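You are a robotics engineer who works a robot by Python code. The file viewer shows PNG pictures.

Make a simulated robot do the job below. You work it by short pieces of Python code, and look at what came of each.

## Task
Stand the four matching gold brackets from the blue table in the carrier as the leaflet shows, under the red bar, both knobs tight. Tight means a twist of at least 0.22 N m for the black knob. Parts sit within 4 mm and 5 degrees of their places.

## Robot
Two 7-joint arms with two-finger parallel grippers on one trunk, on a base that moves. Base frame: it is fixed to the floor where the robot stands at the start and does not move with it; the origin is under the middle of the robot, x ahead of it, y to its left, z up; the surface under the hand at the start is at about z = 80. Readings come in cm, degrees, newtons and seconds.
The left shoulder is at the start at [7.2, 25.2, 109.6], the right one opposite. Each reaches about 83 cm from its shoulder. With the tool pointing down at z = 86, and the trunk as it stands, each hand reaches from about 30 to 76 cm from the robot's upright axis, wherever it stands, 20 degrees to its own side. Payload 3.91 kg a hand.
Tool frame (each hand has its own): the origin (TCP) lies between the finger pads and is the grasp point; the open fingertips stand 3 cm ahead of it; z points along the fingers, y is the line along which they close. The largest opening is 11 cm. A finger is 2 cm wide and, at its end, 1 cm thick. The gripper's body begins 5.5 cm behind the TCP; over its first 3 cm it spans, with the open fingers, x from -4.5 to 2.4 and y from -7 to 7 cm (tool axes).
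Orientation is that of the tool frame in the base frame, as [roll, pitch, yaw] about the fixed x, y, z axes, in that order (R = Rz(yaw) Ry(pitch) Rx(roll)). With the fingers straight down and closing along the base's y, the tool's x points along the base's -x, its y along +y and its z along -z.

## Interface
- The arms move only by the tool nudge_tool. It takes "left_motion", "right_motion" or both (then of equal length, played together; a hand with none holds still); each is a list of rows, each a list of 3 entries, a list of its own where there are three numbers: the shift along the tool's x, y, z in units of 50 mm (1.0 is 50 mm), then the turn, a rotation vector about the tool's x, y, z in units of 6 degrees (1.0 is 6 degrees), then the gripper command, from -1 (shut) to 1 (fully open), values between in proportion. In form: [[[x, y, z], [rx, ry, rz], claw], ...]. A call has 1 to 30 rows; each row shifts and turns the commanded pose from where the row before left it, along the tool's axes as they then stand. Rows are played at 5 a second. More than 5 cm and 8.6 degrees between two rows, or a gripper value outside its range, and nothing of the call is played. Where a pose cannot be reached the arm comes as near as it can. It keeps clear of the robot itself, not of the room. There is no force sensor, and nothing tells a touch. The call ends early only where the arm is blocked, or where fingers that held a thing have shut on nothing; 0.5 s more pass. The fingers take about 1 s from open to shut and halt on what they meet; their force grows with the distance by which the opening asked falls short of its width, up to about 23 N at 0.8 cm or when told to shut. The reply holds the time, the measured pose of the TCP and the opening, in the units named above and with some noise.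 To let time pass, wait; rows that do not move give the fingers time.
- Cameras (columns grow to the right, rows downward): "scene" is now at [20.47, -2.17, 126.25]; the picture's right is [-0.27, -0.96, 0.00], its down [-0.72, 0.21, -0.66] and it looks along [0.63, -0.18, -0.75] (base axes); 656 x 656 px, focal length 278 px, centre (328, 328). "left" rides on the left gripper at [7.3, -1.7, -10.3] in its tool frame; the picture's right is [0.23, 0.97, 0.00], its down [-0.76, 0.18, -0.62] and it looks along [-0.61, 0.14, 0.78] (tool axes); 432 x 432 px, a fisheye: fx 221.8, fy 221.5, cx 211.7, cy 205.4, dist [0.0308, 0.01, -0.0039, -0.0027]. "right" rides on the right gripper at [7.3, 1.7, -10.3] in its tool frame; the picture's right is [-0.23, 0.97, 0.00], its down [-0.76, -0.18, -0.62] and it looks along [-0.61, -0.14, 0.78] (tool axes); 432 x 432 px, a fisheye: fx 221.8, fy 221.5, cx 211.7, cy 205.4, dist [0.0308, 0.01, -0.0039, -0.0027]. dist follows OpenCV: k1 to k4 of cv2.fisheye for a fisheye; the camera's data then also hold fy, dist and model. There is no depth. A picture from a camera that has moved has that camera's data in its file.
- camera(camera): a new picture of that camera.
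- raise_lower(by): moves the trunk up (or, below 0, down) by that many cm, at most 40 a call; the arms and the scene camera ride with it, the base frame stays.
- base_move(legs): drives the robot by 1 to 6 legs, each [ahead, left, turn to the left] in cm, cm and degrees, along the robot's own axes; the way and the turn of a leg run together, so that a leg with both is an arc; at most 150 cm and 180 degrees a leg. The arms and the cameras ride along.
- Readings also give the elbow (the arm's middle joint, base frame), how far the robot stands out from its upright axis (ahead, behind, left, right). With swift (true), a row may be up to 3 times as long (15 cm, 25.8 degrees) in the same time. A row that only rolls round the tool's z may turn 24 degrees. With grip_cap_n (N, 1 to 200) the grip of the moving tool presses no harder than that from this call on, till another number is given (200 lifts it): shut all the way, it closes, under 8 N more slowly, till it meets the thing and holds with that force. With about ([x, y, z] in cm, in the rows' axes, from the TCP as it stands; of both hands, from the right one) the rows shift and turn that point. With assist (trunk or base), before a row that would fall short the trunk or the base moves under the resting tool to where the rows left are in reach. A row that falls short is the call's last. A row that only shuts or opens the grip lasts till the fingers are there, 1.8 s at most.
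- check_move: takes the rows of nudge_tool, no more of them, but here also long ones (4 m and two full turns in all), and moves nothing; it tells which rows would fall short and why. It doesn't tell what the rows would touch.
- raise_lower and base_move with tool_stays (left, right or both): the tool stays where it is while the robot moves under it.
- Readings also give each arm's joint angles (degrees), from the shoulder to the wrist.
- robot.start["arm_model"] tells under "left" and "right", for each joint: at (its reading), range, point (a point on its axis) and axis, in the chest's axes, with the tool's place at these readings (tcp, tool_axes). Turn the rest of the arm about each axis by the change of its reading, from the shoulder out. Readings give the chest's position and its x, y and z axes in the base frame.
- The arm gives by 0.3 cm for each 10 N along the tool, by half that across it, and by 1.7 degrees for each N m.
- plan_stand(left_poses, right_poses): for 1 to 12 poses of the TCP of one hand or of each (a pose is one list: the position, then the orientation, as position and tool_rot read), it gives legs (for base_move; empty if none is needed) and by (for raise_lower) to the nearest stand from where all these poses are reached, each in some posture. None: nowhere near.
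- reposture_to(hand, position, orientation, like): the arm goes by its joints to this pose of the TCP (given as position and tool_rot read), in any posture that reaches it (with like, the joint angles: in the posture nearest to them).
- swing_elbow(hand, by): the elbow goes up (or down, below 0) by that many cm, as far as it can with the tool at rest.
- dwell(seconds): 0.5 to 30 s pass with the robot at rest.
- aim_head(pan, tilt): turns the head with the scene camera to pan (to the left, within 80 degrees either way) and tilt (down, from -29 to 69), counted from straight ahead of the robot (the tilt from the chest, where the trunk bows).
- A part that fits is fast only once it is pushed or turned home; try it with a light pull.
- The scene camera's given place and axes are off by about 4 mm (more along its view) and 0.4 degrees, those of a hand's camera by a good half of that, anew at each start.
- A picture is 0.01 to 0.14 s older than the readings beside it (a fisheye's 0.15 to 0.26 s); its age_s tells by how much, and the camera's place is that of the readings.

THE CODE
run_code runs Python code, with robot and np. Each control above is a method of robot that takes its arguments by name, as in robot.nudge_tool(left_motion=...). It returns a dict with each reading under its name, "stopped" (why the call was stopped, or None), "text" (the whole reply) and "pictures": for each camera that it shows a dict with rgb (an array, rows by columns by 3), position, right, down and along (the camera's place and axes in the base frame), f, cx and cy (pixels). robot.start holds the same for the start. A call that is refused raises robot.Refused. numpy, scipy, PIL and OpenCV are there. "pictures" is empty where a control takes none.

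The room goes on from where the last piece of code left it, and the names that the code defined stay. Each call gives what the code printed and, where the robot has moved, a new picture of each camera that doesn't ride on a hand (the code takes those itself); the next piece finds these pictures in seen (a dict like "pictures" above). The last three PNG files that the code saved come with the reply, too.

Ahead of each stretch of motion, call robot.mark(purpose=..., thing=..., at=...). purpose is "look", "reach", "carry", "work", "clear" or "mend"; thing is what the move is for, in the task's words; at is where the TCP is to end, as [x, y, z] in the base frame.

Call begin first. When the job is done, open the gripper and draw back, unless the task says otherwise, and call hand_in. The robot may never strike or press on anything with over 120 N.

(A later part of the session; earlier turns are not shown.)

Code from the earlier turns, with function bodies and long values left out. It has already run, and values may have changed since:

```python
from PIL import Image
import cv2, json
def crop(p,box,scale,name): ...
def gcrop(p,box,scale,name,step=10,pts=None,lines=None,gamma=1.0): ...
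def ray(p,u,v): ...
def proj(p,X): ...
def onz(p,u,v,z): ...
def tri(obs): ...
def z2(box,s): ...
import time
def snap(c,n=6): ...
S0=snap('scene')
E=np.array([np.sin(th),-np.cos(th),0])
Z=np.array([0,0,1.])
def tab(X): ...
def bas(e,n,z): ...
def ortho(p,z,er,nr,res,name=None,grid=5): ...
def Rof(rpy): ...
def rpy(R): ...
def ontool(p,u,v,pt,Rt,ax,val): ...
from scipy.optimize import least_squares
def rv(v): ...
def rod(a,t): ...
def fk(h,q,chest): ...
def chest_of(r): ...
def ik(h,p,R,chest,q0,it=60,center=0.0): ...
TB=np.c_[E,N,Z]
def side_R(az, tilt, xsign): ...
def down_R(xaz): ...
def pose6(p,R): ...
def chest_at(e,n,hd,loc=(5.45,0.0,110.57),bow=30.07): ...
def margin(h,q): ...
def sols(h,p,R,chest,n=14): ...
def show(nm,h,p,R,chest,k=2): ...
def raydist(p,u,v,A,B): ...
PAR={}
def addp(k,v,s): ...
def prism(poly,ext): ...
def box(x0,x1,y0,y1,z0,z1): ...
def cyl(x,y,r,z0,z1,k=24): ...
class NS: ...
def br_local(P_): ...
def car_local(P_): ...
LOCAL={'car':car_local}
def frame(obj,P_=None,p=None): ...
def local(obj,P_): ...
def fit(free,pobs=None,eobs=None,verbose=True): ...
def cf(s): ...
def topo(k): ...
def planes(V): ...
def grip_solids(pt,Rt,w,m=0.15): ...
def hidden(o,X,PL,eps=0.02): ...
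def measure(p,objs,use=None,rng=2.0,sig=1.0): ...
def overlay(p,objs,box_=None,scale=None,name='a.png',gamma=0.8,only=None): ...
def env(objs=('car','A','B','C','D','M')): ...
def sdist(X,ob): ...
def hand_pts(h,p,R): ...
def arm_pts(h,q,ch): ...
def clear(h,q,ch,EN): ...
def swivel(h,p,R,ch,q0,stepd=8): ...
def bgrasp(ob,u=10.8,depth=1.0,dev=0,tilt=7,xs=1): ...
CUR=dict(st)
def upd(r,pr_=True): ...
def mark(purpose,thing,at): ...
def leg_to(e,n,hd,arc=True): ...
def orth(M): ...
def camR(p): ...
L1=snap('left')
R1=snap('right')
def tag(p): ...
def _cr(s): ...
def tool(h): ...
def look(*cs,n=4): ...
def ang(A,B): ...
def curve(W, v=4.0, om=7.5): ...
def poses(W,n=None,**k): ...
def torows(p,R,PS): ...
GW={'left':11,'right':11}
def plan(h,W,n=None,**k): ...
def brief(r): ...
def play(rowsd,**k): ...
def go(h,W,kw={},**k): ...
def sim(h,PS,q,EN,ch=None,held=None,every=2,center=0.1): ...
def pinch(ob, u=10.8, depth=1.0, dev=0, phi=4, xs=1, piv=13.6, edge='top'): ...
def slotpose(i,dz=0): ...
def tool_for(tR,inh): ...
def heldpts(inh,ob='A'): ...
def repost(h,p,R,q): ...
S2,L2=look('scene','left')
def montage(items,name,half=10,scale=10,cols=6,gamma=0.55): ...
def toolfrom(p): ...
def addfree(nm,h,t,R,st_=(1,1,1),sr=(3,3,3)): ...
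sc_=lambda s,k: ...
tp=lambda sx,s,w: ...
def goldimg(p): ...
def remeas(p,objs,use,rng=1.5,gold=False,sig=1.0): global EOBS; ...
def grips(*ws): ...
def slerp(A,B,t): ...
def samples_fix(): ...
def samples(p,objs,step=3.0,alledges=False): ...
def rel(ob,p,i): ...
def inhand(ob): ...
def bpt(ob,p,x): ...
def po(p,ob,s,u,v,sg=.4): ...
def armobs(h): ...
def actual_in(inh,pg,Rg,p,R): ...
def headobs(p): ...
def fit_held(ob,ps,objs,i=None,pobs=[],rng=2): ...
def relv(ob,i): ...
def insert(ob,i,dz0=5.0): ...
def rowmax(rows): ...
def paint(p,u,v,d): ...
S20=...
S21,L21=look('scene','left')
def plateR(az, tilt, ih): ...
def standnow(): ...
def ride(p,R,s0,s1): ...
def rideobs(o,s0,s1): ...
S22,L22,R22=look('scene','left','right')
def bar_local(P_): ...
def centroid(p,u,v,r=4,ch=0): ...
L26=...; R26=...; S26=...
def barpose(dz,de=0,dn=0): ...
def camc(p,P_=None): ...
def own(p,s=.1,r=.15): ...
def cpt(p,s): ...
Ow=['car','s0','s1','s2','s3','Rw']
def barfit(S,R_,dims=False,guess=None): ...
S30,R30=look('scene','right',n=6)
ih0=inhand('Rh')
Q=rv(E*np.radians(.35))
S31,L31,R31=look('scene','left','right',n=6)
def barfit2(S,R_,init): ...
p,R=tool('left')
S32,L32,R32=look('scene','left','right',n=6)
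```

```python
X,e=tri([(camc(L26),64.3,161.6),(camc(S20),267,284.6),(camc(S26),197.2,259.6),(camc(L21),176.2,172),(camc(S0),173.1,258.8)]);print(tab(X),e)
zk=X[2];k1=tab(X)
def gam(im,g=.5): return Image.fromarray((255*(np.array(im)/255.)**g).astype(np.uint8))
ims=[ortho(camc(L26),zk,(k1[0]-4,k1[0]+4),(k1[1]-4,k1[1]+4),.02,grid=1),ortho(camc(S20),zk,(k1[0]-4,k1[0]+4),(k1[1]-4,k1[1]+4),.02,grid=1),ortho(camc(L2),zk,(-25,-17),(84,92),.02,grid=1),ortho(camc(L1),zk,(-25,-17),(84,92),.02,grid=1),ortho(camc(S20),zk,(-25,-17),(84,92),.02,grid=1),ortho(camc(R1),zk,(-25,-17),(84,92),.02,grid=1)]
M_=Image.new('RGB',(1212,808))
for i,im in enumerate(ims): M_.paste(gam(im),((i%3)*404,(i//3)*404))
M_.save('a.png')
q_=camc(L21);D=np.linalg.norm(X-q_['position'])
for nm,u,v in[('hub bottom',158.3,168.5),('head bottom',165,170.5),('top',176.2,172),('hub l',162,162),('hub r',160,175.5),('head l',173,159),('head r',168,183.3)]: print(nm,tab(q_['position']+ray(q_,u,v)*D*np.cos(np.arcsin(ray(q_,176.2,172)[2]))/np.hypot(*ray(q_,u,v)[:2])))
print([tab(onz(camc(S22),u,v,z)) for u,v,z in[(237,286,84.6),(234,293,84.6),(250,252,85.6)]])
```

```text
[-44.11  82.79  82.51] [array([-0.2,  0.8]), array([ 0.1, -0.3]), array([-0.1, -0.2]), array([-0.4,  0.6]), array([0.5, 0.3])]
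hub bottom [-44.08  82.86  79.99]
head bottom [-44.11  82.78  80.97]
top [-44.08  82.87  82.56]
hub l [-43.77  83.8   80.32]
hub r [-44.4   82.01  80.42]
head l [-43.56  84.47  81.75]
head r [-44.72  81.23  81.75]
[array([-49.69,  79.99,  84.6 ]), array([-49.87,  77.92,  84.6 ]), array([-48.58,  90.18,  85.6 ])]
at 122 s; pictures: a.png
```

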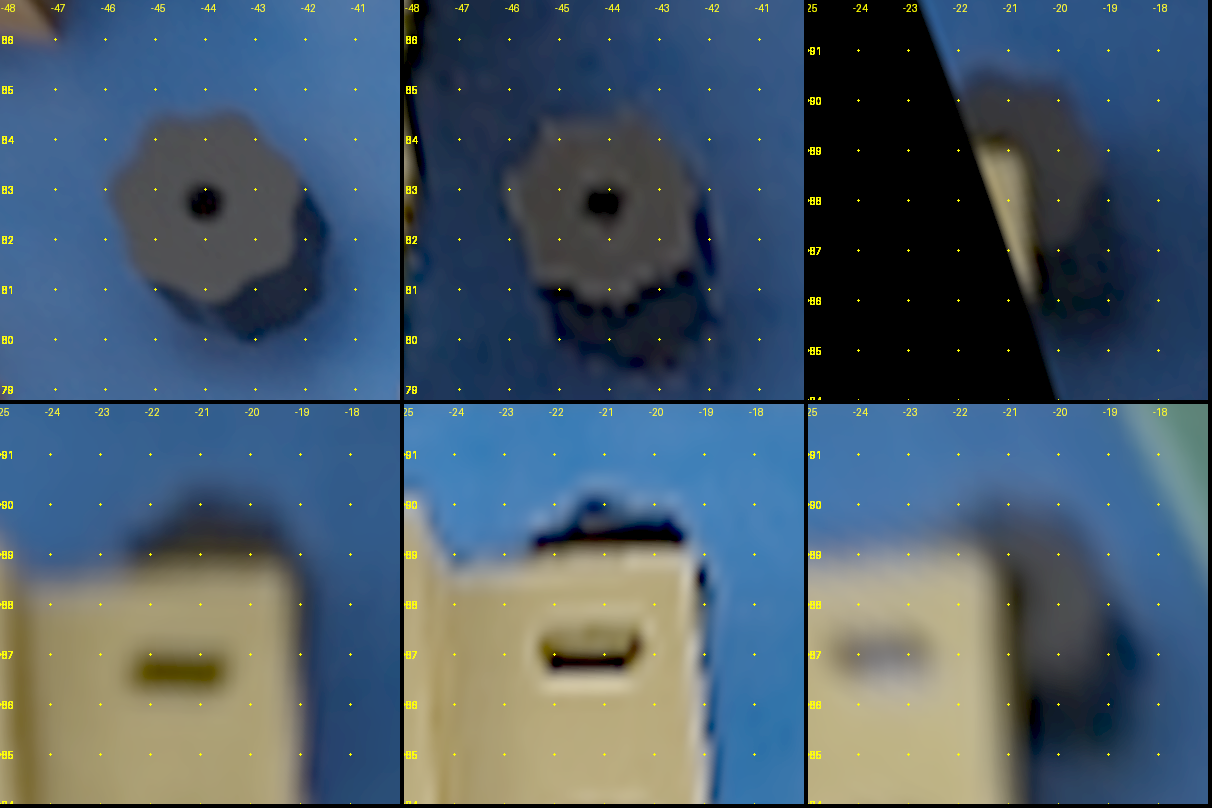

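```python
for k,v,s in[('R',1.9,.1),('d',.22,.1),('T',1.55,.1),('H',2.52,.05),('hr',.95,.05)]: addp('kn.'+k,v,s)
def knob_local(P_):
    k=NS(P_,'kn.');return [cyl(0,0,k.R-k.d/2,-k.T,0,14),cyl(0,0,k.hr,-k.H,-k.T,14)]
LOCAL['K']=knob_local
def knob_pts(t,R,z=0):
    a=np.linspace(0,2*np.pi,85);r=PAR['kn.R']-PAR['kn.d']/2*(1-np.cos(7*a));return np.c_[r*np.cos(a),r*np.sin(a),0*a+z]@R.T+t
EN=env(('car','s0','s1','s2','s3','M','Rw'));EN['head']=headobs(S32);EN['other']=armobs('right')
pk1=bas(-44.07,82.77,83.55);Rk1=down_R(182)
pl,Rl=tool('left');GW['left']=4.3
Wk=[(pl+Z*3.5,Rl,4.3),(bas(-12,55,107),down_R(45),5),(bas(-24,64,105),down_R(95),5.6),(bas(-37,76,98),down_R(150),5.6),(pk1+Z*6,Rk1,5.6)]
PS,rows=plan('left',Wk,om=8.3);c=robot.check_move(left_motion=rows)['text'];print(len(rows),rowmax(rows),c)
q=sim('left',PS,CUR['left_joint angles'],EN,center=.02,held=np.array([[x,y,3] for x in(-1,1) for y in(-3.8,-2.2,2.2,3.8)],float),every=3)
if c.startswith('every'):
    mark('clear','red bar',pl);r=play({'left':[[[0,0,-.65/5],[0,0,0],4.3/5.5-1]]+grips(4.3)})
    PS,rows=plan('left',Wk,om=8.3)
    mark('reach','black knob',pk1);r=play({'left':rows});time.sleep(1)
    S33,L33,R33=look('scene','left','right')
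    gam(ortho(camc(L33),82.52,(k1[0]-4,k1[0]+4),(k1[1]-4,k1[1]+4),.0125,grid=1)).save('a.png');gcrop(L33,(60,0,360,260),3.5,'b.png',gamma=.7)
    print(tab(S33['tool']['left'][0]))
```

```text
24 (np.float64(3.3656886364227545), np.float64(8.166001778142194)) every row is in reach
0 [ -4.3  48.5 102.6] [147.  21. -95. 116. -66.  83.  17.] e0.0 elb [-35.  55. 124.] {} held Rw 1.1
3 [ -7.7  51.4 106.5] [149.  28. -93. 114. -63.  89.  32.] e0.0 elb [-39.  54. 124.] {} held Rw 4.7
6 [-12.3  55.3 107. ] [149.  36. -94. 113. -64.  93.  48.] e0.0 elb [-43.  53. 123.] {} held Rw 5.6
9 [-18.   59.4 106.3] [147.  45. -95. 111. -67.  96.  62.] e0.0 elb [-48.  52. 121.] {} held s0 7.3
12 [-24.1  64.1 105. ] [145.  53. -97. 107. -72.  98.  75.] e0.0 elb [-51.  51. 119.] {} held s0 12.8
15 [-30.   69.3 102.6] [141.  57. -98.  98. -77.  98.  86.] e0.0 elb [-53.  50. 117.] {} held M 13.7
18 [-35.7  74.7  99. ] [136.  58. -99.  86. -82.  96.  96.] e0.0 elb [-54.  50. 115.] {} held M 10.0
21 [-41.3  80.1  93.4] [129.  56. -99.  68. -85.  90. 106.] e0.0 elb [-52.  51. 112.] {} held M 4.9
23 [-44.1  82.8  89.6] [123.  52. -99.  56. -85.  86. 110.] e0.0 elb [-51.  53. 110.] {} held M 4.6
t 123.2 stopped: None
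  left [ -4.29  48.67 100.15] w 4.28 q [146.3, 21.0, -98.7, 117.5, -67.9, 79.8, 17.8] elb [-34.  55. 123.]
  right [ 17.73  49.41 112.81] w 3.62 q [154.2, 62.7, -110.9, 109.9, -18.5, 59.5, 24.0] elb [ 47.  19. 119.]
  chest [ -8.82  16.34 110.6 ] ["left joints allow a turn about the tool's z of: [190.0, -160.0]"]
t 128.5 stopped: None
  left [-44.35  82.83  89.29] w 5.48 q [133.1, 50.3, -119.5, 55.9, -71.8, 79.0, 108.7] elb [-50.  53. 114.]
  right [ 17.7   49.4  112.82] w 3.62 q [154.2, 62.7, -110.9, 109.9, -18.5, 59.5, 24.0] elb [ 47.  19. 119.]
  chest [ -8.84  16.33 110.59] ["left joints allow a turn about the tool's z of: [280.0, -60.0]"]
[-44.1   82.84  89.42]
at 128 s; pictures: scene, a.png, b.png
```

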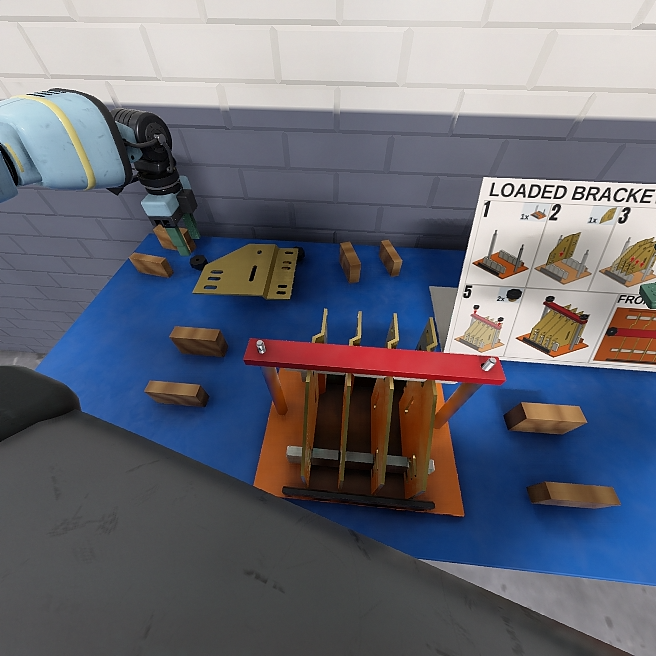

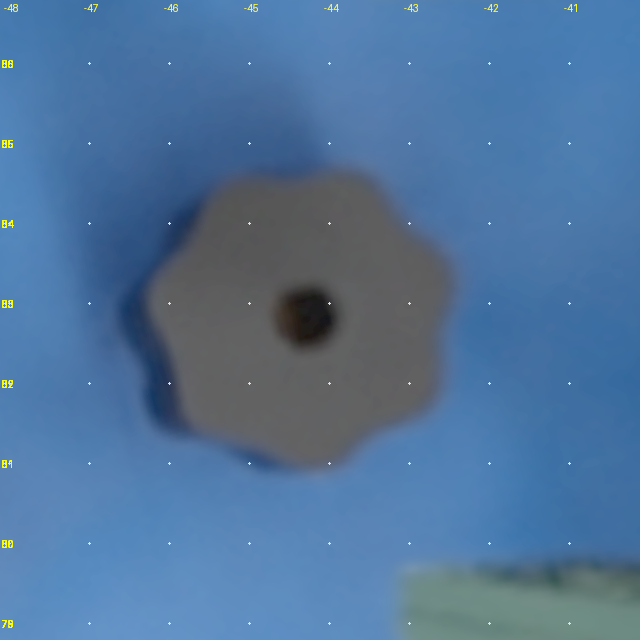

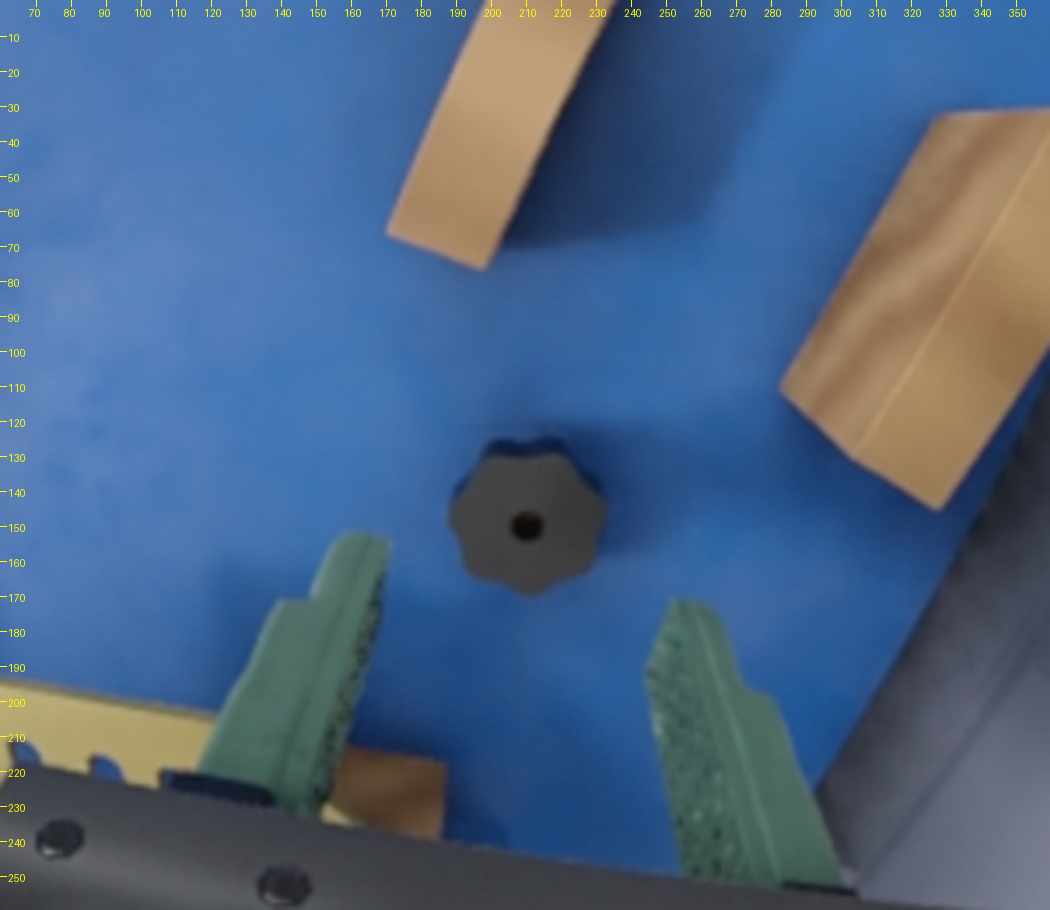

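```python
def knob_fit(p,t0,R0_,fitR=False,sz=.1,rng=3,hole=True,name=None):
    q=camc(p);img=p['rgb'].astype(np.float32);x=np.r_[0,0,0,0,PAR['kn.R'],PAR['kn.d']];a=np.linspace(0,2*np.pi,112,endpoint=False)
    PL=[planes(v) for h,(pt,Rt) in p['tool'].items() for v in grip_solids(pt,Rt,p['w'][h],.12)]
    def pts_(x,a):
        r=x[4]-x[5]/2*(1-np.cos(7*a));b=a+np.radians(x[3]);return (np.c_[r*np.cos(b),r*np.sin(b),0*a]+x[:3])@R0_.T+t0
    hc=None
    if hole:
        hc=np.array(centroid(p,*proj(q,t0)[0],int(max(4,.75*q['f']/np.linalg.norm(t0-q['position']))),1))
        d=ray(q,*hc);x[:3]=R0_.T@(q['position']+d*((t0-q['position'])@R0_[:,2])/(d@R0_[:,2])-t0)
    for it in range(4):
        X=pts_(x,a);uv=proj(q,X);tg=proj(q,pts_(x,a+1e-3))-uv;tg/=np.linalg.norm(tg,axis=1)[:,None];nr=np.c_[-tg[:,1],tg[:,0]]
        s=np.arange(-rng-1,rng+1.01,.125);m=(uv[:,None]+s[None,:,None]*nr[:,None]).astype(np.float32);pr=cv2.remap(img,m[...,0],m[...,1],cv2.INTER_CUBIC)
        g=np.linalg.norm((pr[:,12:]-pr[:,:-12])*[1,.5,.4],axis=2);s2=s[6:-6];i=(g*np.exp(-.5*(s2/rng)**2)).argmax(1);ok=(g[np.arange(len(a)),i]>7)&~hidden(q['position'],X,PL)&(i>0)&(i<len(s2)-1)
        U=uv+s2[i][:,None]*nr
        def res(x):
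            d=((proj(q,pts_(x,a))-U)*nr).sum(1)[ok];o=[np.sign(d)*np.sqrt(np.log1p((d/.5)**2))*.5/.7,[x[2]/sz,x[3]/15,(x[4]-PAR['kn.R'])/(.1 if fitR else .002),(x[5]-PAR['kn.d'])/(.1 if fitR else .002)]]
            if hole: o.append((proj(q,R0_@x[:3]+t0)[0]-hc)/.7)
            return np.concatenate(o)
        x=least_squares(res,x).x;rng=max(1.5,rng*.7)
    if fitR: PAR['kn.R'],PAR['kn.d']=x[4:]
    if name:
        uv=proj(q,pts_(x,a));c=uv.mean(0).astype(int);h=int(np.ptp(uv,axis=0).max()*.85);gcrop(p,(c[0]-h,c[1]-h,c[0]+h,c[1]+h),300/h,name,lines=[uv],gamma=.6)
    return R0_@x[:3]+t0,R0_@rv([0,0,np.radians(x[3])]),x,ok.sum()
def Rz_(a): return TB@rv([0,0,np.radians(a)])
def azof(R): x=TB.T@R[:,0];return np.degrees(np.arctan2(x[1],x[0]))
t,R,x,n_=knob_fit(L33,bas(-44.33,82.83,82.52),Rz_(272),fitR=True,sz=.01);print(tab(t),azof(R),x,n_)
pk1=t.copy();pk1[2]=83.6;pk1+=bas(.05,-.06,0);Rk1=down_R(azof(R)-90);Rkn=R
PS,rows=plan('left',[(pk1,Rk1,5.2,.5)])
r=play({'left':rows+grips(0)});time.sleep(.8)
S34,L34=look('scene','left');pt,Rt=L34['tool']['left']
t,R,x,n_=knob_fit(L34,t,Rkn,sz=.15,name='a.png');print(tab(t),azof(R),n_,'in tool',Rt.T@(t-pt),tab(pt))
```

```text
[-44.31  82.83  82.52] -84.97470175324526 [0.   0.02 0.   3.03 1.96 0.22] 112
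t 130.5 stopped: None
  left [-44.23  82.52  83.6 ] w 3.79 q [126.6, 49.9, -119.2, 55.1, -72.1, 72.8, 111.0] elb [-50.  53. 111.]
  right [ 17.72  49.4  112.81] w 3.62 q [154.2, 62.7, -110.9, 109.9, -18.5, 59.5, 24.0] elb [ 47.  19. 119.]
  chest [ -8.83  16.33 110.59] ["left joints allow a turn about the tool's z of: [280.0, -60.0]"]
[-44.4   82.52  82.65] -85.19306469983172 99 in tool [ 0.14 -0.03  1.05] [-44.27  82.56  83.7 ]
at 131 s; pictures: scene, a.png
```

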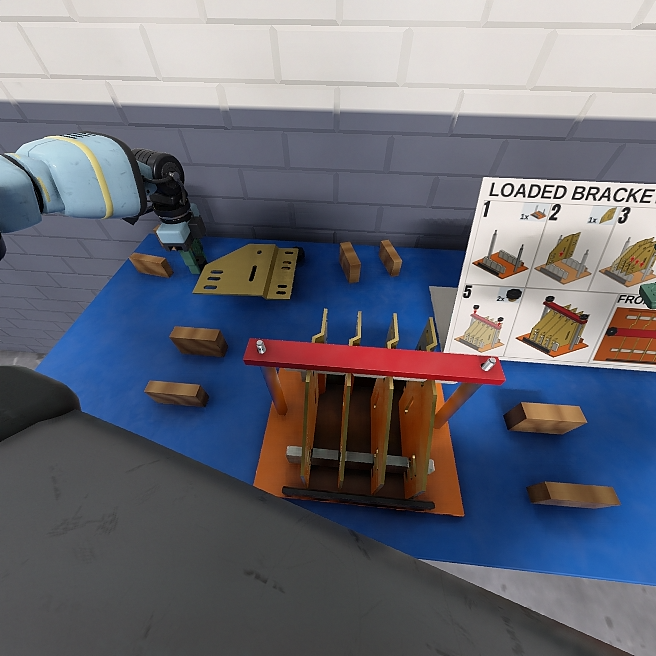

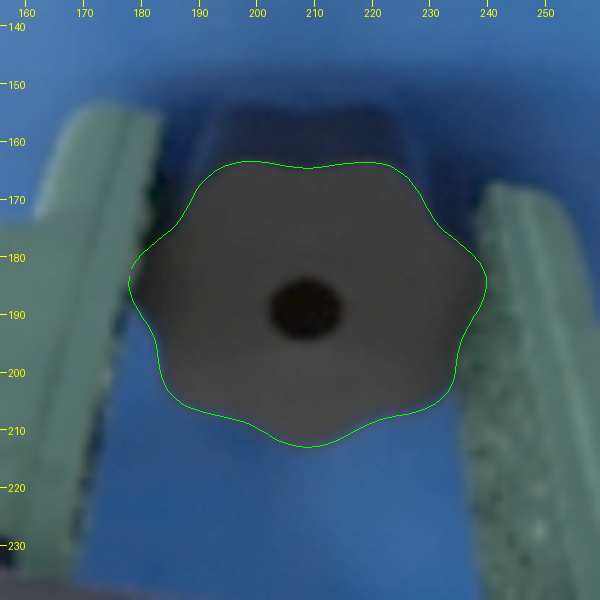

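```python
kin=Rt.T@(t-pt);kinR=Rt.T@R
def stud(s,dz=0): t,R=frame('car');return t+R@[s*PAR['car.px'],0,PAR['car.pt']+dz]
def tool_knob(top,az): R=down_R(az);return top-R@kin,R
ps1,Rs1=tool_knob(stud(-1,.8+2.52),148)
Wk=[(pt+Z*6,Rt,0,.8),(bas(-37,72,101),down_R(175),0),(bas(-21,53,107.5),down_R(153),0),(ps1,Rs1,0,.6)]
PS,rows=plan('left',Wk);c=robot.check_move(left_motion=rows)['text'];print(len(rows),rowmax(rows),c)
q=sim('left',PS,CUR['left_joint angles'],EN,center=.02,held=np.array([[x,y,3.6] for x in(-2,2) for y in(-3,0,3)],float),every=3)
print(robot.check_move(left_motion=rows+[[[0,0,.02],[0,0,27/6],-1]]*12)['text'])
if c.startswith('every'):
    mark('carry','black knob',ps1-Z);r=play({'left':rows});time.sleep(1)
    S35,L35,R35=look('scene','left','right',n=6);S35['own']=S26['own'];R35['own']=R26['own']
    addfree('K','left',kin,kinR,st_=(.2,.2,.2),sr=(.5,.5,.1));Ok=Ow+['K']
    overlay(L35,Ok,(110,90,310,260),5,'a.png');overlay(S35,Ok,(215,290,305,380),10,'b.png');overlay(R35,Ok,(165,100,225,140),14,'c.png')
```

```text
17 (np.float64(3.891073224155985), np.float64(3.4516198285506485)) every row is in reach
0 [-44.3  82.6  85.6] [ 128.   51. -117.   55.  -74.   76.  111.] e0.0 elb [-50.  53. 111.] {'M': 5.2} held table 1.9
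3 [-42.4  79.7  95.1] [ 137.   56. -110.   68.  -79.   88.  117.] e0.0 elb [-53.  51. 115.] {} held M 5.7
6 [-36.7  71.6 101.2] [ 143.   63. -103.   93.  -79.   97.  129.] e0.0 elb [-56.  48. 116.] {} held M 11.6
9 [-29.8  63.1 105.1] [145.  62. -96. 111. -73. 101. 139.] e0.0 elb [-56.  48. 117.] {} held Rw 14.3
12 [-22.3  54.5 107.4] [148.  54. -90. 123. -64. 100. 151.] e0.0 elb [-52.  50. 120.] {} held car 5.9
15 [-17.4  49.1 105.6] [148.  45. -89. 130. -62.  93. 159.] e0.0 elb [-48.  52. 121.] {} held car 1.7
16 [-16.6  48.3 104.7] [147.  44. -90. 131. -63.  92. 160.] e0.0 elb [-47.  52. 121.] {} held car 1.3
every row is in reach
t 134.3 stopped: None
  left [-16.65  48.26 104.58] w 3.79 q [152.7, 43.7, -95.6, 131.2, -61.0, 88.0, 158.6] elb [-47.  51. 124.]
  right [ 17.73  49.4  112.8 ] w 3.62 q [154.3, 62.7, -110.9, 109.8, -18.5, 59.5, 24.1] elb [ 47.  19. 119.]
  chest [ -8.74  16.5  110.53] ["left joints allow a turn about the tool's z of: [340.0, -20.0]"]
at 134 s; pictures: scene, a.png, b.png, c.png
```

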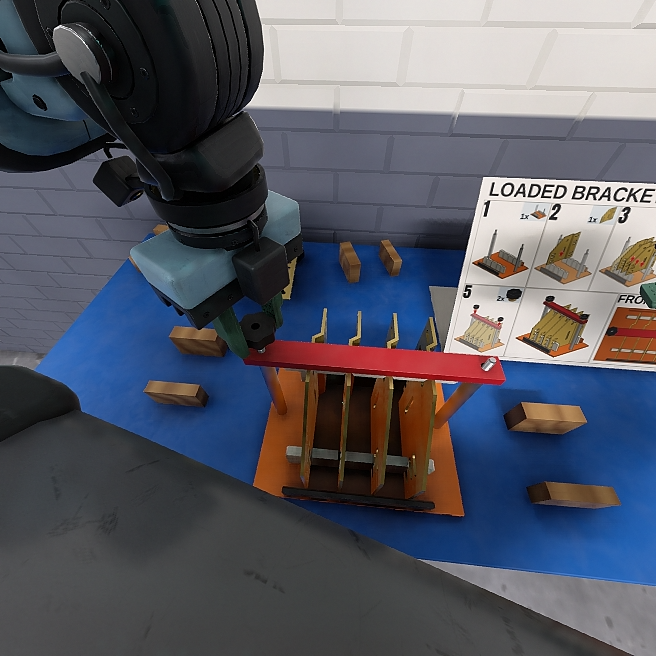

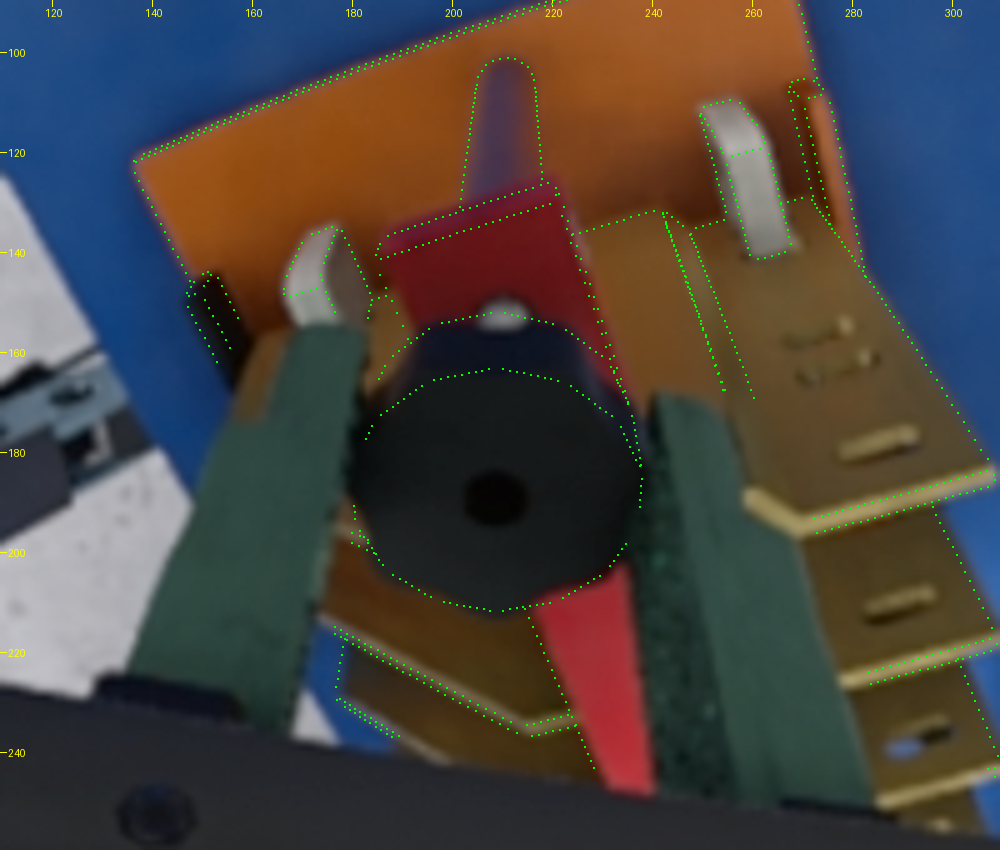

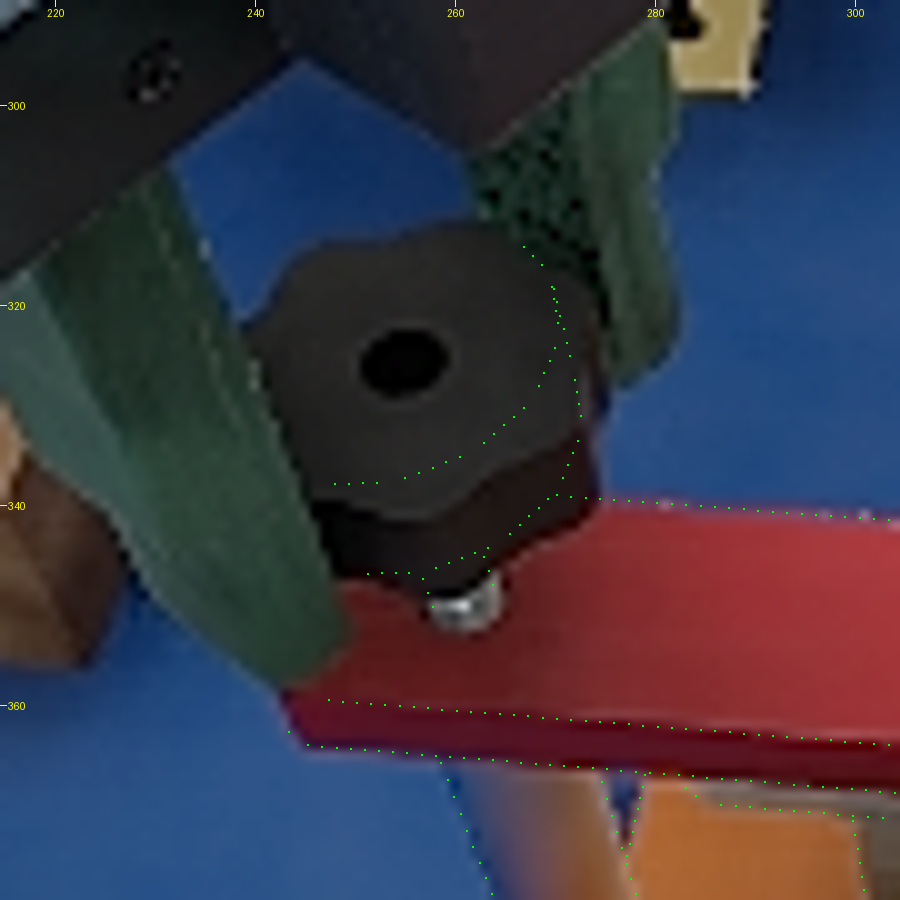

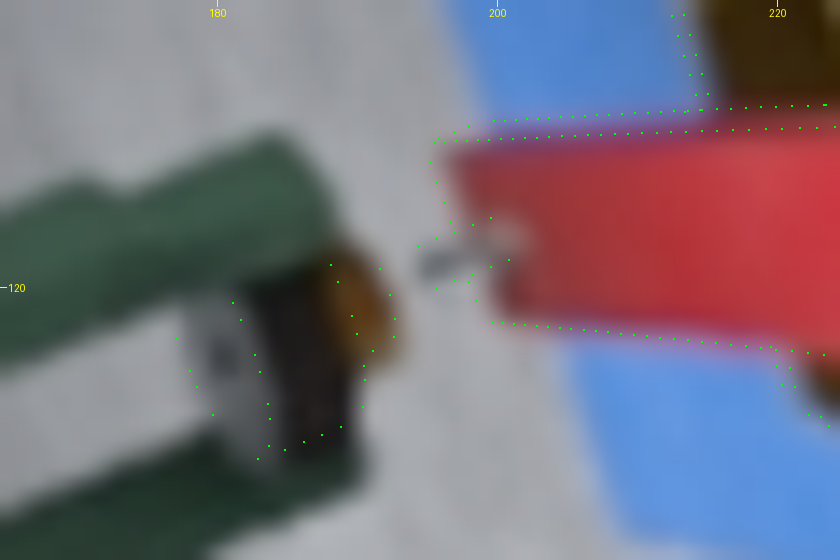

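```python
def fit_own(p,objs,use,pobs=[],s=.15,r=.25):
    p.pop('own',None);o=own(p,s,r)
    for it in range(3): fit([o],pobs=pobs,eobs=measure(p,objs,use=use,rng=2.5 if it==0 else 1.5),verbose=it==2)
addfree('Rw',None,*frame('Rw'),st_=(.1,.1,.05),sr=(.2,.2,.2))
for it in range(2): fit(['Rw.'],pobs=[],eobs=measure(S35,Ok,use=['Rw']),verbose=False)
print('bar',barpose(0)[1].T@(frame('Rw')[0]-barpose(0)[0]))
fit_own(L35,Ok,['car','Rw'])
hs=centroid(S35,254.8,325.7,8,1);hl=centroid(L35,208.5,189,11,1)
X,e=tri([(camc(S35),*hs),(camc(L35),*hl)]);print(hs,hl,'vs stud',tab(X-stud(-1,2.52)),e)
print('right',proj(camc(R35),X),proj(camc(R35),stud(-1)))
pt,Rt=L35['tool']['left'];print('in tool',Rt.T@(X-pt))
zb=frame('Rw')[0][2];print('stud foot in left',proj(camc(L35),stud(-1)*[1,1,0]+Z*zb+.45*Rt[:,0]))
overlay(L35,Ok,(110,90,310,260),5,'a.png')
```

```text
bar [-0.08  0.06  0.21]
o3.t0=-0.14(0.07) o3.r0=0.10(0.13) o3.t1=-0.07(0.06) o3.r1=-0.18(0.12) o3.t2=0.13(0.08) o3.r2=-0.04(0.17)
edge mad [('l', 'car', 101, 0.23), ('l', 'Rw', 26, 0.33)]
(np.float64(254.8412209465136), np.float64(325.7882945953515)) (np.float64(208.7255450623761), np.float64(189.27375539232827)) vs stud [ 0.26 -0.11  0.51] [array([-0.1,  0.1]), array([0.2, 0.1])]
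right [[181.29 124.67]] [[193.71 119.05]]
in tool [-0.17 -0.02  1.24]
stud foot in left [[211.13 150.18]]
at 134 s; pictures: a.png
```

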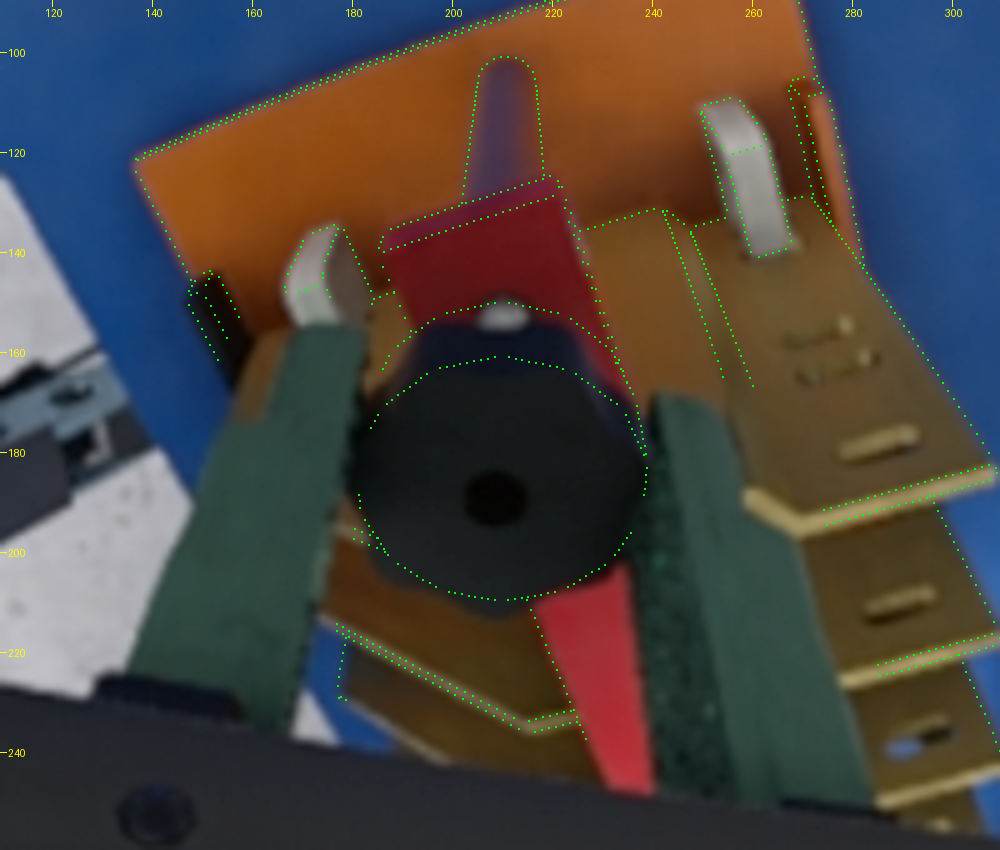

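```python
zt=X[2]-1.85
c_=[onz(camc(S35),u,v,zt) for u,v in[(249.5,353),(275.7,328)]];print('knob from fingertips, tool axes',[Rt.T@(X-c) for c in c_])
d=stud(-1,2.52+.25)-X
r=go('left',[(pt+d,Rt,0,.06)]);time.sleep(.8)
def knob_meas(s,guess,fitl=True):
    S,L=look('scene','left',n=5);S['own']=S26['own']
    if fitl:
        o=own(L,.15,.25)
        for it in range(3): fit([o],pobs=[],eobs=measure(L,Ok,use=['car','Rw'],rng=2.5 if it==0 else 1.5),verbose=False)
    hs=centroid(S,*proj(camc(S),guess)[0],8,1);hl_=centroid(L,*hl,11,1)
    X,e=tri([(camc(S),*hs),(camc(L),*hl_)]);pt,Rt=L['tool']['left'];print('knob vs stud',tab(X-stud(s,2.52)),e,'hole px',np.round(hl_,1),'in tool',Rt.T@(X-pt));return X,S,L
X,S36,L36=knob_meas(-1,X+d)
```

```text
knob from fingertips, tool axes [array([ 0.78,  1.97, -1.85]), array([ 0.66, -1.97, -1.84])]
t 135.2 stopped: None
  left [-16.88  48.4  104.22] w 3.79 q [152.4, 44.4, -95.9, 131.5, -61.5, 87.9, 158.2] elb [-48.  51. 123.]
  right [ 17.72  49.41 112.8 ] w 3.62 q [154.3, 62.7, -110.9, 109.9, -18.5, 59.5, 24.1] elb [ 47.  19. 119.]
  chest [ -8.75  16.5  110.53] ["left joints allow a turn about the tool's z of: [340.0, -20.0]"]
  rows 2 err [ 0.02  0.06 -0.02] [-0.06 -0.04 -0.05]
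knob vs stud [0.   0.05 0.28] [array([ 0.2, -0.2]), array([-0.4, -0.2])] hole px [208.5 189.2] in tool [-0.16 -0.03  1.19]
at 135 s; pictures: scene
```

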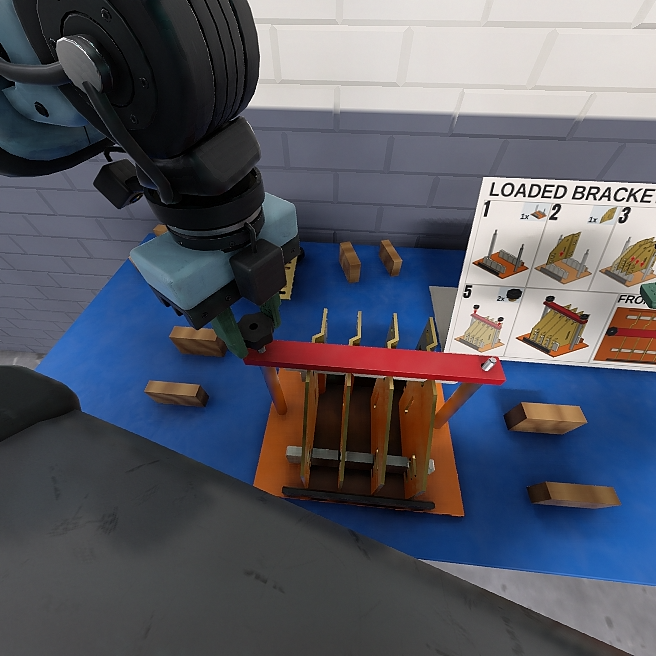

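```python
kin=np.array([-.15,-.03,1.2]);pt,Rt=tool('left')
r=go('left',[(pt+bas(0,-.04,-.75),Rt,0,.07)]);time.sleep(.6)
pt,Rt=tool('left');X,S37,L37=knob_meas(-1,pt+Rt@kin)
for kw in[dict(about=[-.15,-.03,1.2]),{}]:
    try: print(robot.check_move(left_motion=[[[0,0,.003],[0,0,3.6],-1]]*3,**kw)['text'])
    except Exception as ex: print('ex',ex)
```

```text
t 136.2 stopped: None
  left [-16.93  48.44 103.58] w 3.79 q [151.6, 44.5, -96.4, 132.1, -62.6, 87.4, 158.6] elb [-48.  51. 123.]
  right [ 17.72  49.41 112.81] w 3.62 q [154.3, 62.7, -110.9, 109.9, -18.5, 59.5, 24.1] elb [ 47.  19. 119.]
  chest [ -8.75  16.5  110.53] ["left joints allow a turn about the tool's z of: [340.0, -20.0]"]
  rows 4 err [0.11 0.07 0.08] [-0.04  0.04  0.12]
knob vs stud [-0.01  0.03 -0.39] [array([ 0.1, -0.1]), array([-0.1, -0.1])] hole px [208.5 189.2] in tool [-0.08 -0.14  1.19]
every row is in reach
every row is in reach
at 136 s; pictures: scene
```

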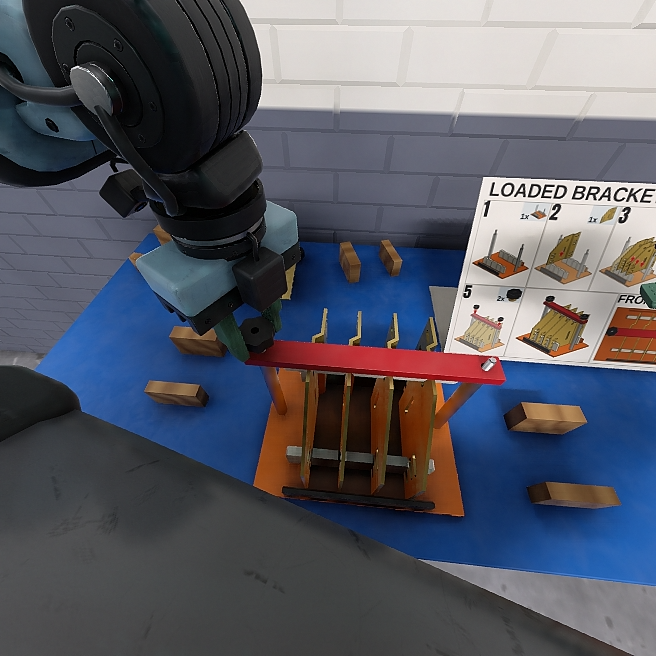

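```python
mark('work','black knob',pt-Z*1.1)
r=go('left',[(pt+bas(0,0,-.35),Rt,0,.06)]);time.sleep(.6)
pt,Rt=tool('left');X,S37,L37=knob_meas(-1,pt+Rt@kin)
```

```text
t 136.9 stopped: None
  left [-16.95  48.48 103.43] w 3.79 q [151.4, 44.5, -96.6, 132.3, -63.0, 87.1, 158.7] elb [-48.  51. 123.]
  right [ 17.72  49.41 112.81] w 3.62 q [154.3, 62.7, -110.9, 109.9, -18.5, 59.5, 24.1] elb [ 47.  19. 119.]
  chest [ -8.75  16.5  110.53] ["left joints allow a turn about the tool's z of: [340.0, -20.0]"]
  rows 2 err [-0.2  -0.04  0.01] [ 0.07 -0.08 -0.08]
knob vs stud [-0.05  0.03 -0.65] [array([ 0., -0.]), array([-0.1, -0. ])] hole px [208.6 189.2] in tool [-0.2  -0.02  1.11]
at 137 s; pictures: scene
```

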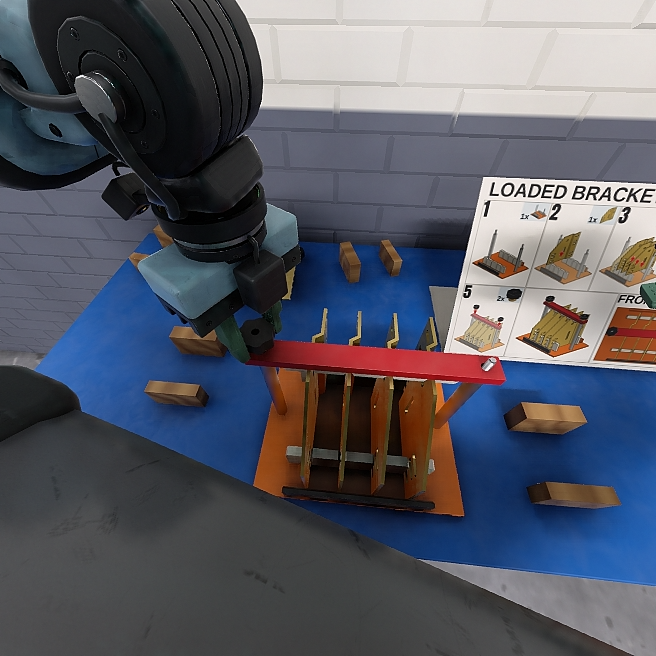

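```python
r=play({'left':[[[0,0,.2/5],[0,0,0],-1]]*2});time.sleep(.6)
pt,Rt=tool('left');X,S37,L37=knob_meas(-1,pt+Rt@kin);print(frame('Rw')[0][2]-stud(-1)[2])
R37=look('right');gcrop(R37,(165,100,225,140),14,'c.png',gamma=.7)
```

```text
t 137.7 stopped: None
  left [-16.98  48.39 102.91] w 3.79 q [150.9, 44.5, -96.8, 132.6, -63.6, 86.7, 158.9] elb [-47.  52. 122.]
  right [ 17.72  49.4  112.81] w 3.62 q [154.3, 62.7, -110.9, 109.9, -18.5, 59.5, 24.1] elb [ 47.  19. 119.]
  chest [ -8.75  16.5  110.53] ["left joints allow a turn about the tool's z of: [340.0, -20.0]"]
knob vs stud [ 0.    0.01 -1.1 ] [array([-0.1,  0.1]), array([0.2, 0.1])] hole px [208.6 189.2] in tool [-0.13  0.03  1.24]
-1.5422915364254806
at 138 s; pictures: scene, c.png
```

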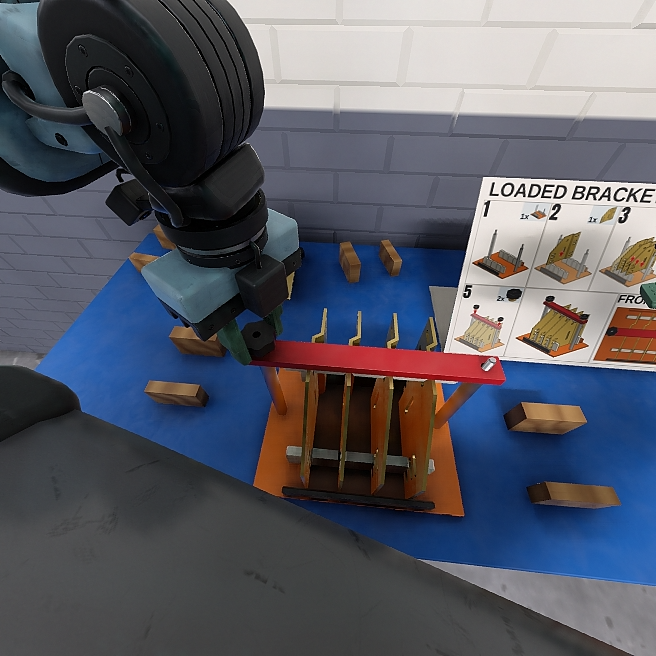

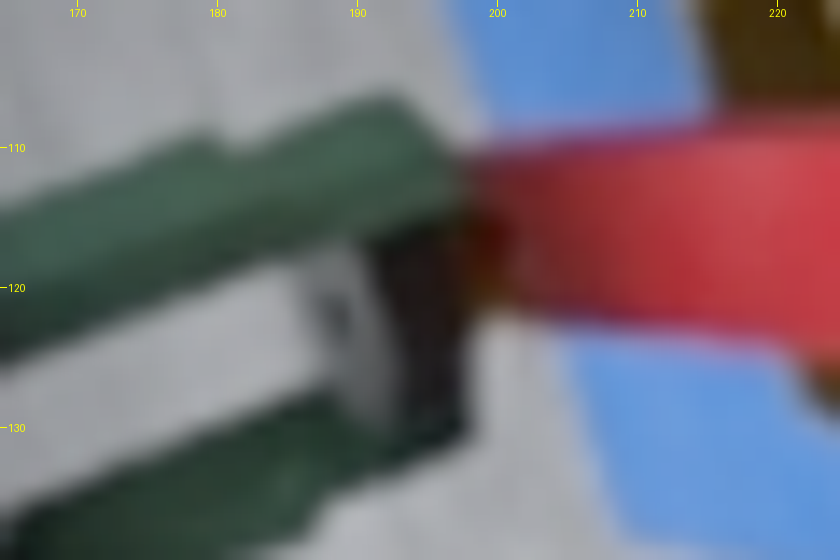

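```python
def turn(deg,down=0,w=0,pre=[],post=[],step=22,cap=None,ab=None):
    n=int(np.ceil(abs(deg)/step+(.8 if abs(deg)>2*step else 0)));ws=np.ones(n)
    if n>2: ws[0]=ws[-1]=.6
    ws/=ws.sum();rows=pre+[[[0,0,float(down*x/5)],[0,0,float(deg*x/6)],w/5.5-1] for x in ws]+post
    ab=kin if ab is None else ab;kw=dict(about=[float(ab[0]),float(ab[1]),0.])
    if cap: kw['grip_cap_n']=cap
    try: return play({'left':rows},**kw)
    except robot.Refused as ex: print('refused',ex);return play({'left':rows},swift=True,**kw)
def knob_state(s,name='a.png',a0=None):
    pt,Rt=tool('left');X,S,L=knob_meas(s,pt+Rt@kin)
    best=None
    for da in np.arange(0,51,8.6):
        t,R,x,n_=knob_fit(L,X,Rz_(da),sz=.1);sc_=n_-abs(x[3])
        if best is None or sc_>best[0]: best=(sc_,R)
    t,R,x,n_=knob_fit(L,X,best[1],sz=.1,name=name)
    print('tool az %.2f'%azof(Rt),'knob az mod %.1f'%(azof(R)%(360/7)),'knob in hand %.1f'%((azof(R)-azof(Rt))%(360/7)),'n',n_);return X,S,L
print('at grasp',(azof(Rkn)-azof(Rk1))%(360/7),azof(Rt))
r=turn(160,down=.06,pre=[[[0,0,.2/5],[0,0,0],-1]]*2,cap=12);time.sleep(.6)
X,S38,L38=knob_state(-1)
```

```text
at grasp 38.57142857142857 148.20539409329623
t 140.3 stopped: None
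  left [-16.61  48.4  102.8 ] w 3.8 q [133.9, 43.6, -78.8, 132.9, -68.6, 98.2, 5.1] elb [-46.  54. 116.]
  right [ 17.72  49.37 112.81] w 3.62 q [154.1, 62.7, -110.9, 109.9, -18.5, 59.4, 23.9] elb [ 47.  20. 119.]
  chest [ -8.87  16.34 110.67] ["left joints allow a turn about the tool's z of: [180.0, -180.0]"]
knob vs stud [ 0.05  0.14 -1.47] [array([1.2, 0.9]), array([-0.9,  2.3])] hole px [208.4 189.7] in tool [-0.11 -0.17  1.37]
tool az -11.45 knob az mod 26.7 knob in hand 38.2 n 62
at 140 s; pictures: scene, a.png
```

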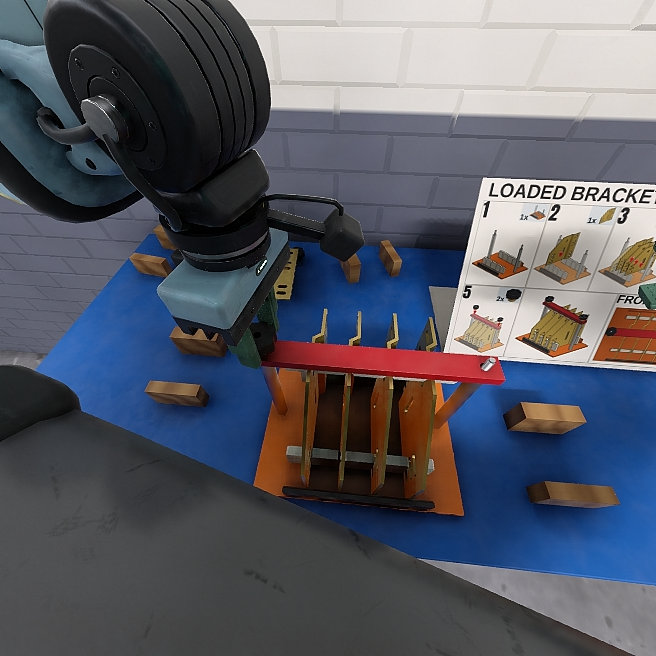

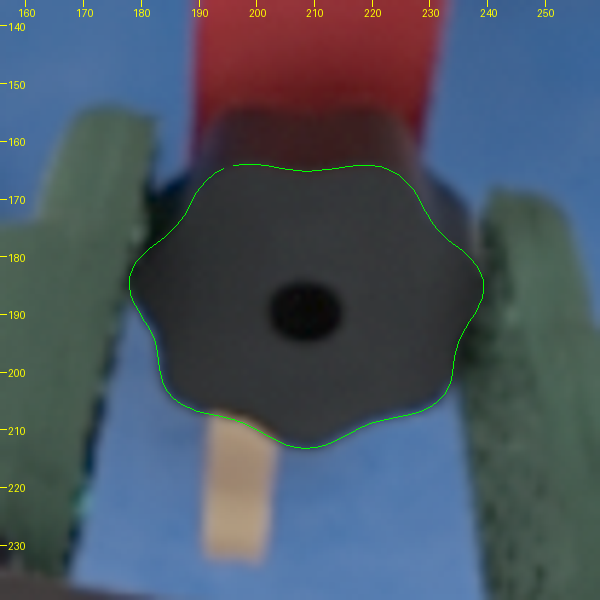

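```python
r=turn(168,down=.05);time.sleep(.6)
X,S39,L39=knob_state(-1)
overlay(S39,Ow,(220,290,540,520),3.5,'c.png')
```

```text
t 142.4 stopped: None
  left [-16.94  48.32 102.59] w 3.8 q [124.6, 42.0, -68.7, 133.0, -70.5, 105.4, -160.8] elb [-45.  56. 112.]
  right [ 17.72  49.37 112.83] w 3.62 q [154.3, 62.7, -110.9, 109.9, -18.5, 59.5, 24.1] elb [ 47.  19. 119.]
  chest [ -8.71  16.43 110.53] ["left joints allow a turn about the tool's z of: [10.0, -340.0]"]
knob vs stud [ 0.07  0.   -1.19] [array([-0.2,  0.3]), array([0.5, 0.5])] hole px [208.4 189.9] in tool [-0.14  0.04  1.09]
tool az -179.87 knob az mod 12.9 knob in hand 38.5 n 67
at 142 s; pictures: scene, a.png, c.png
```

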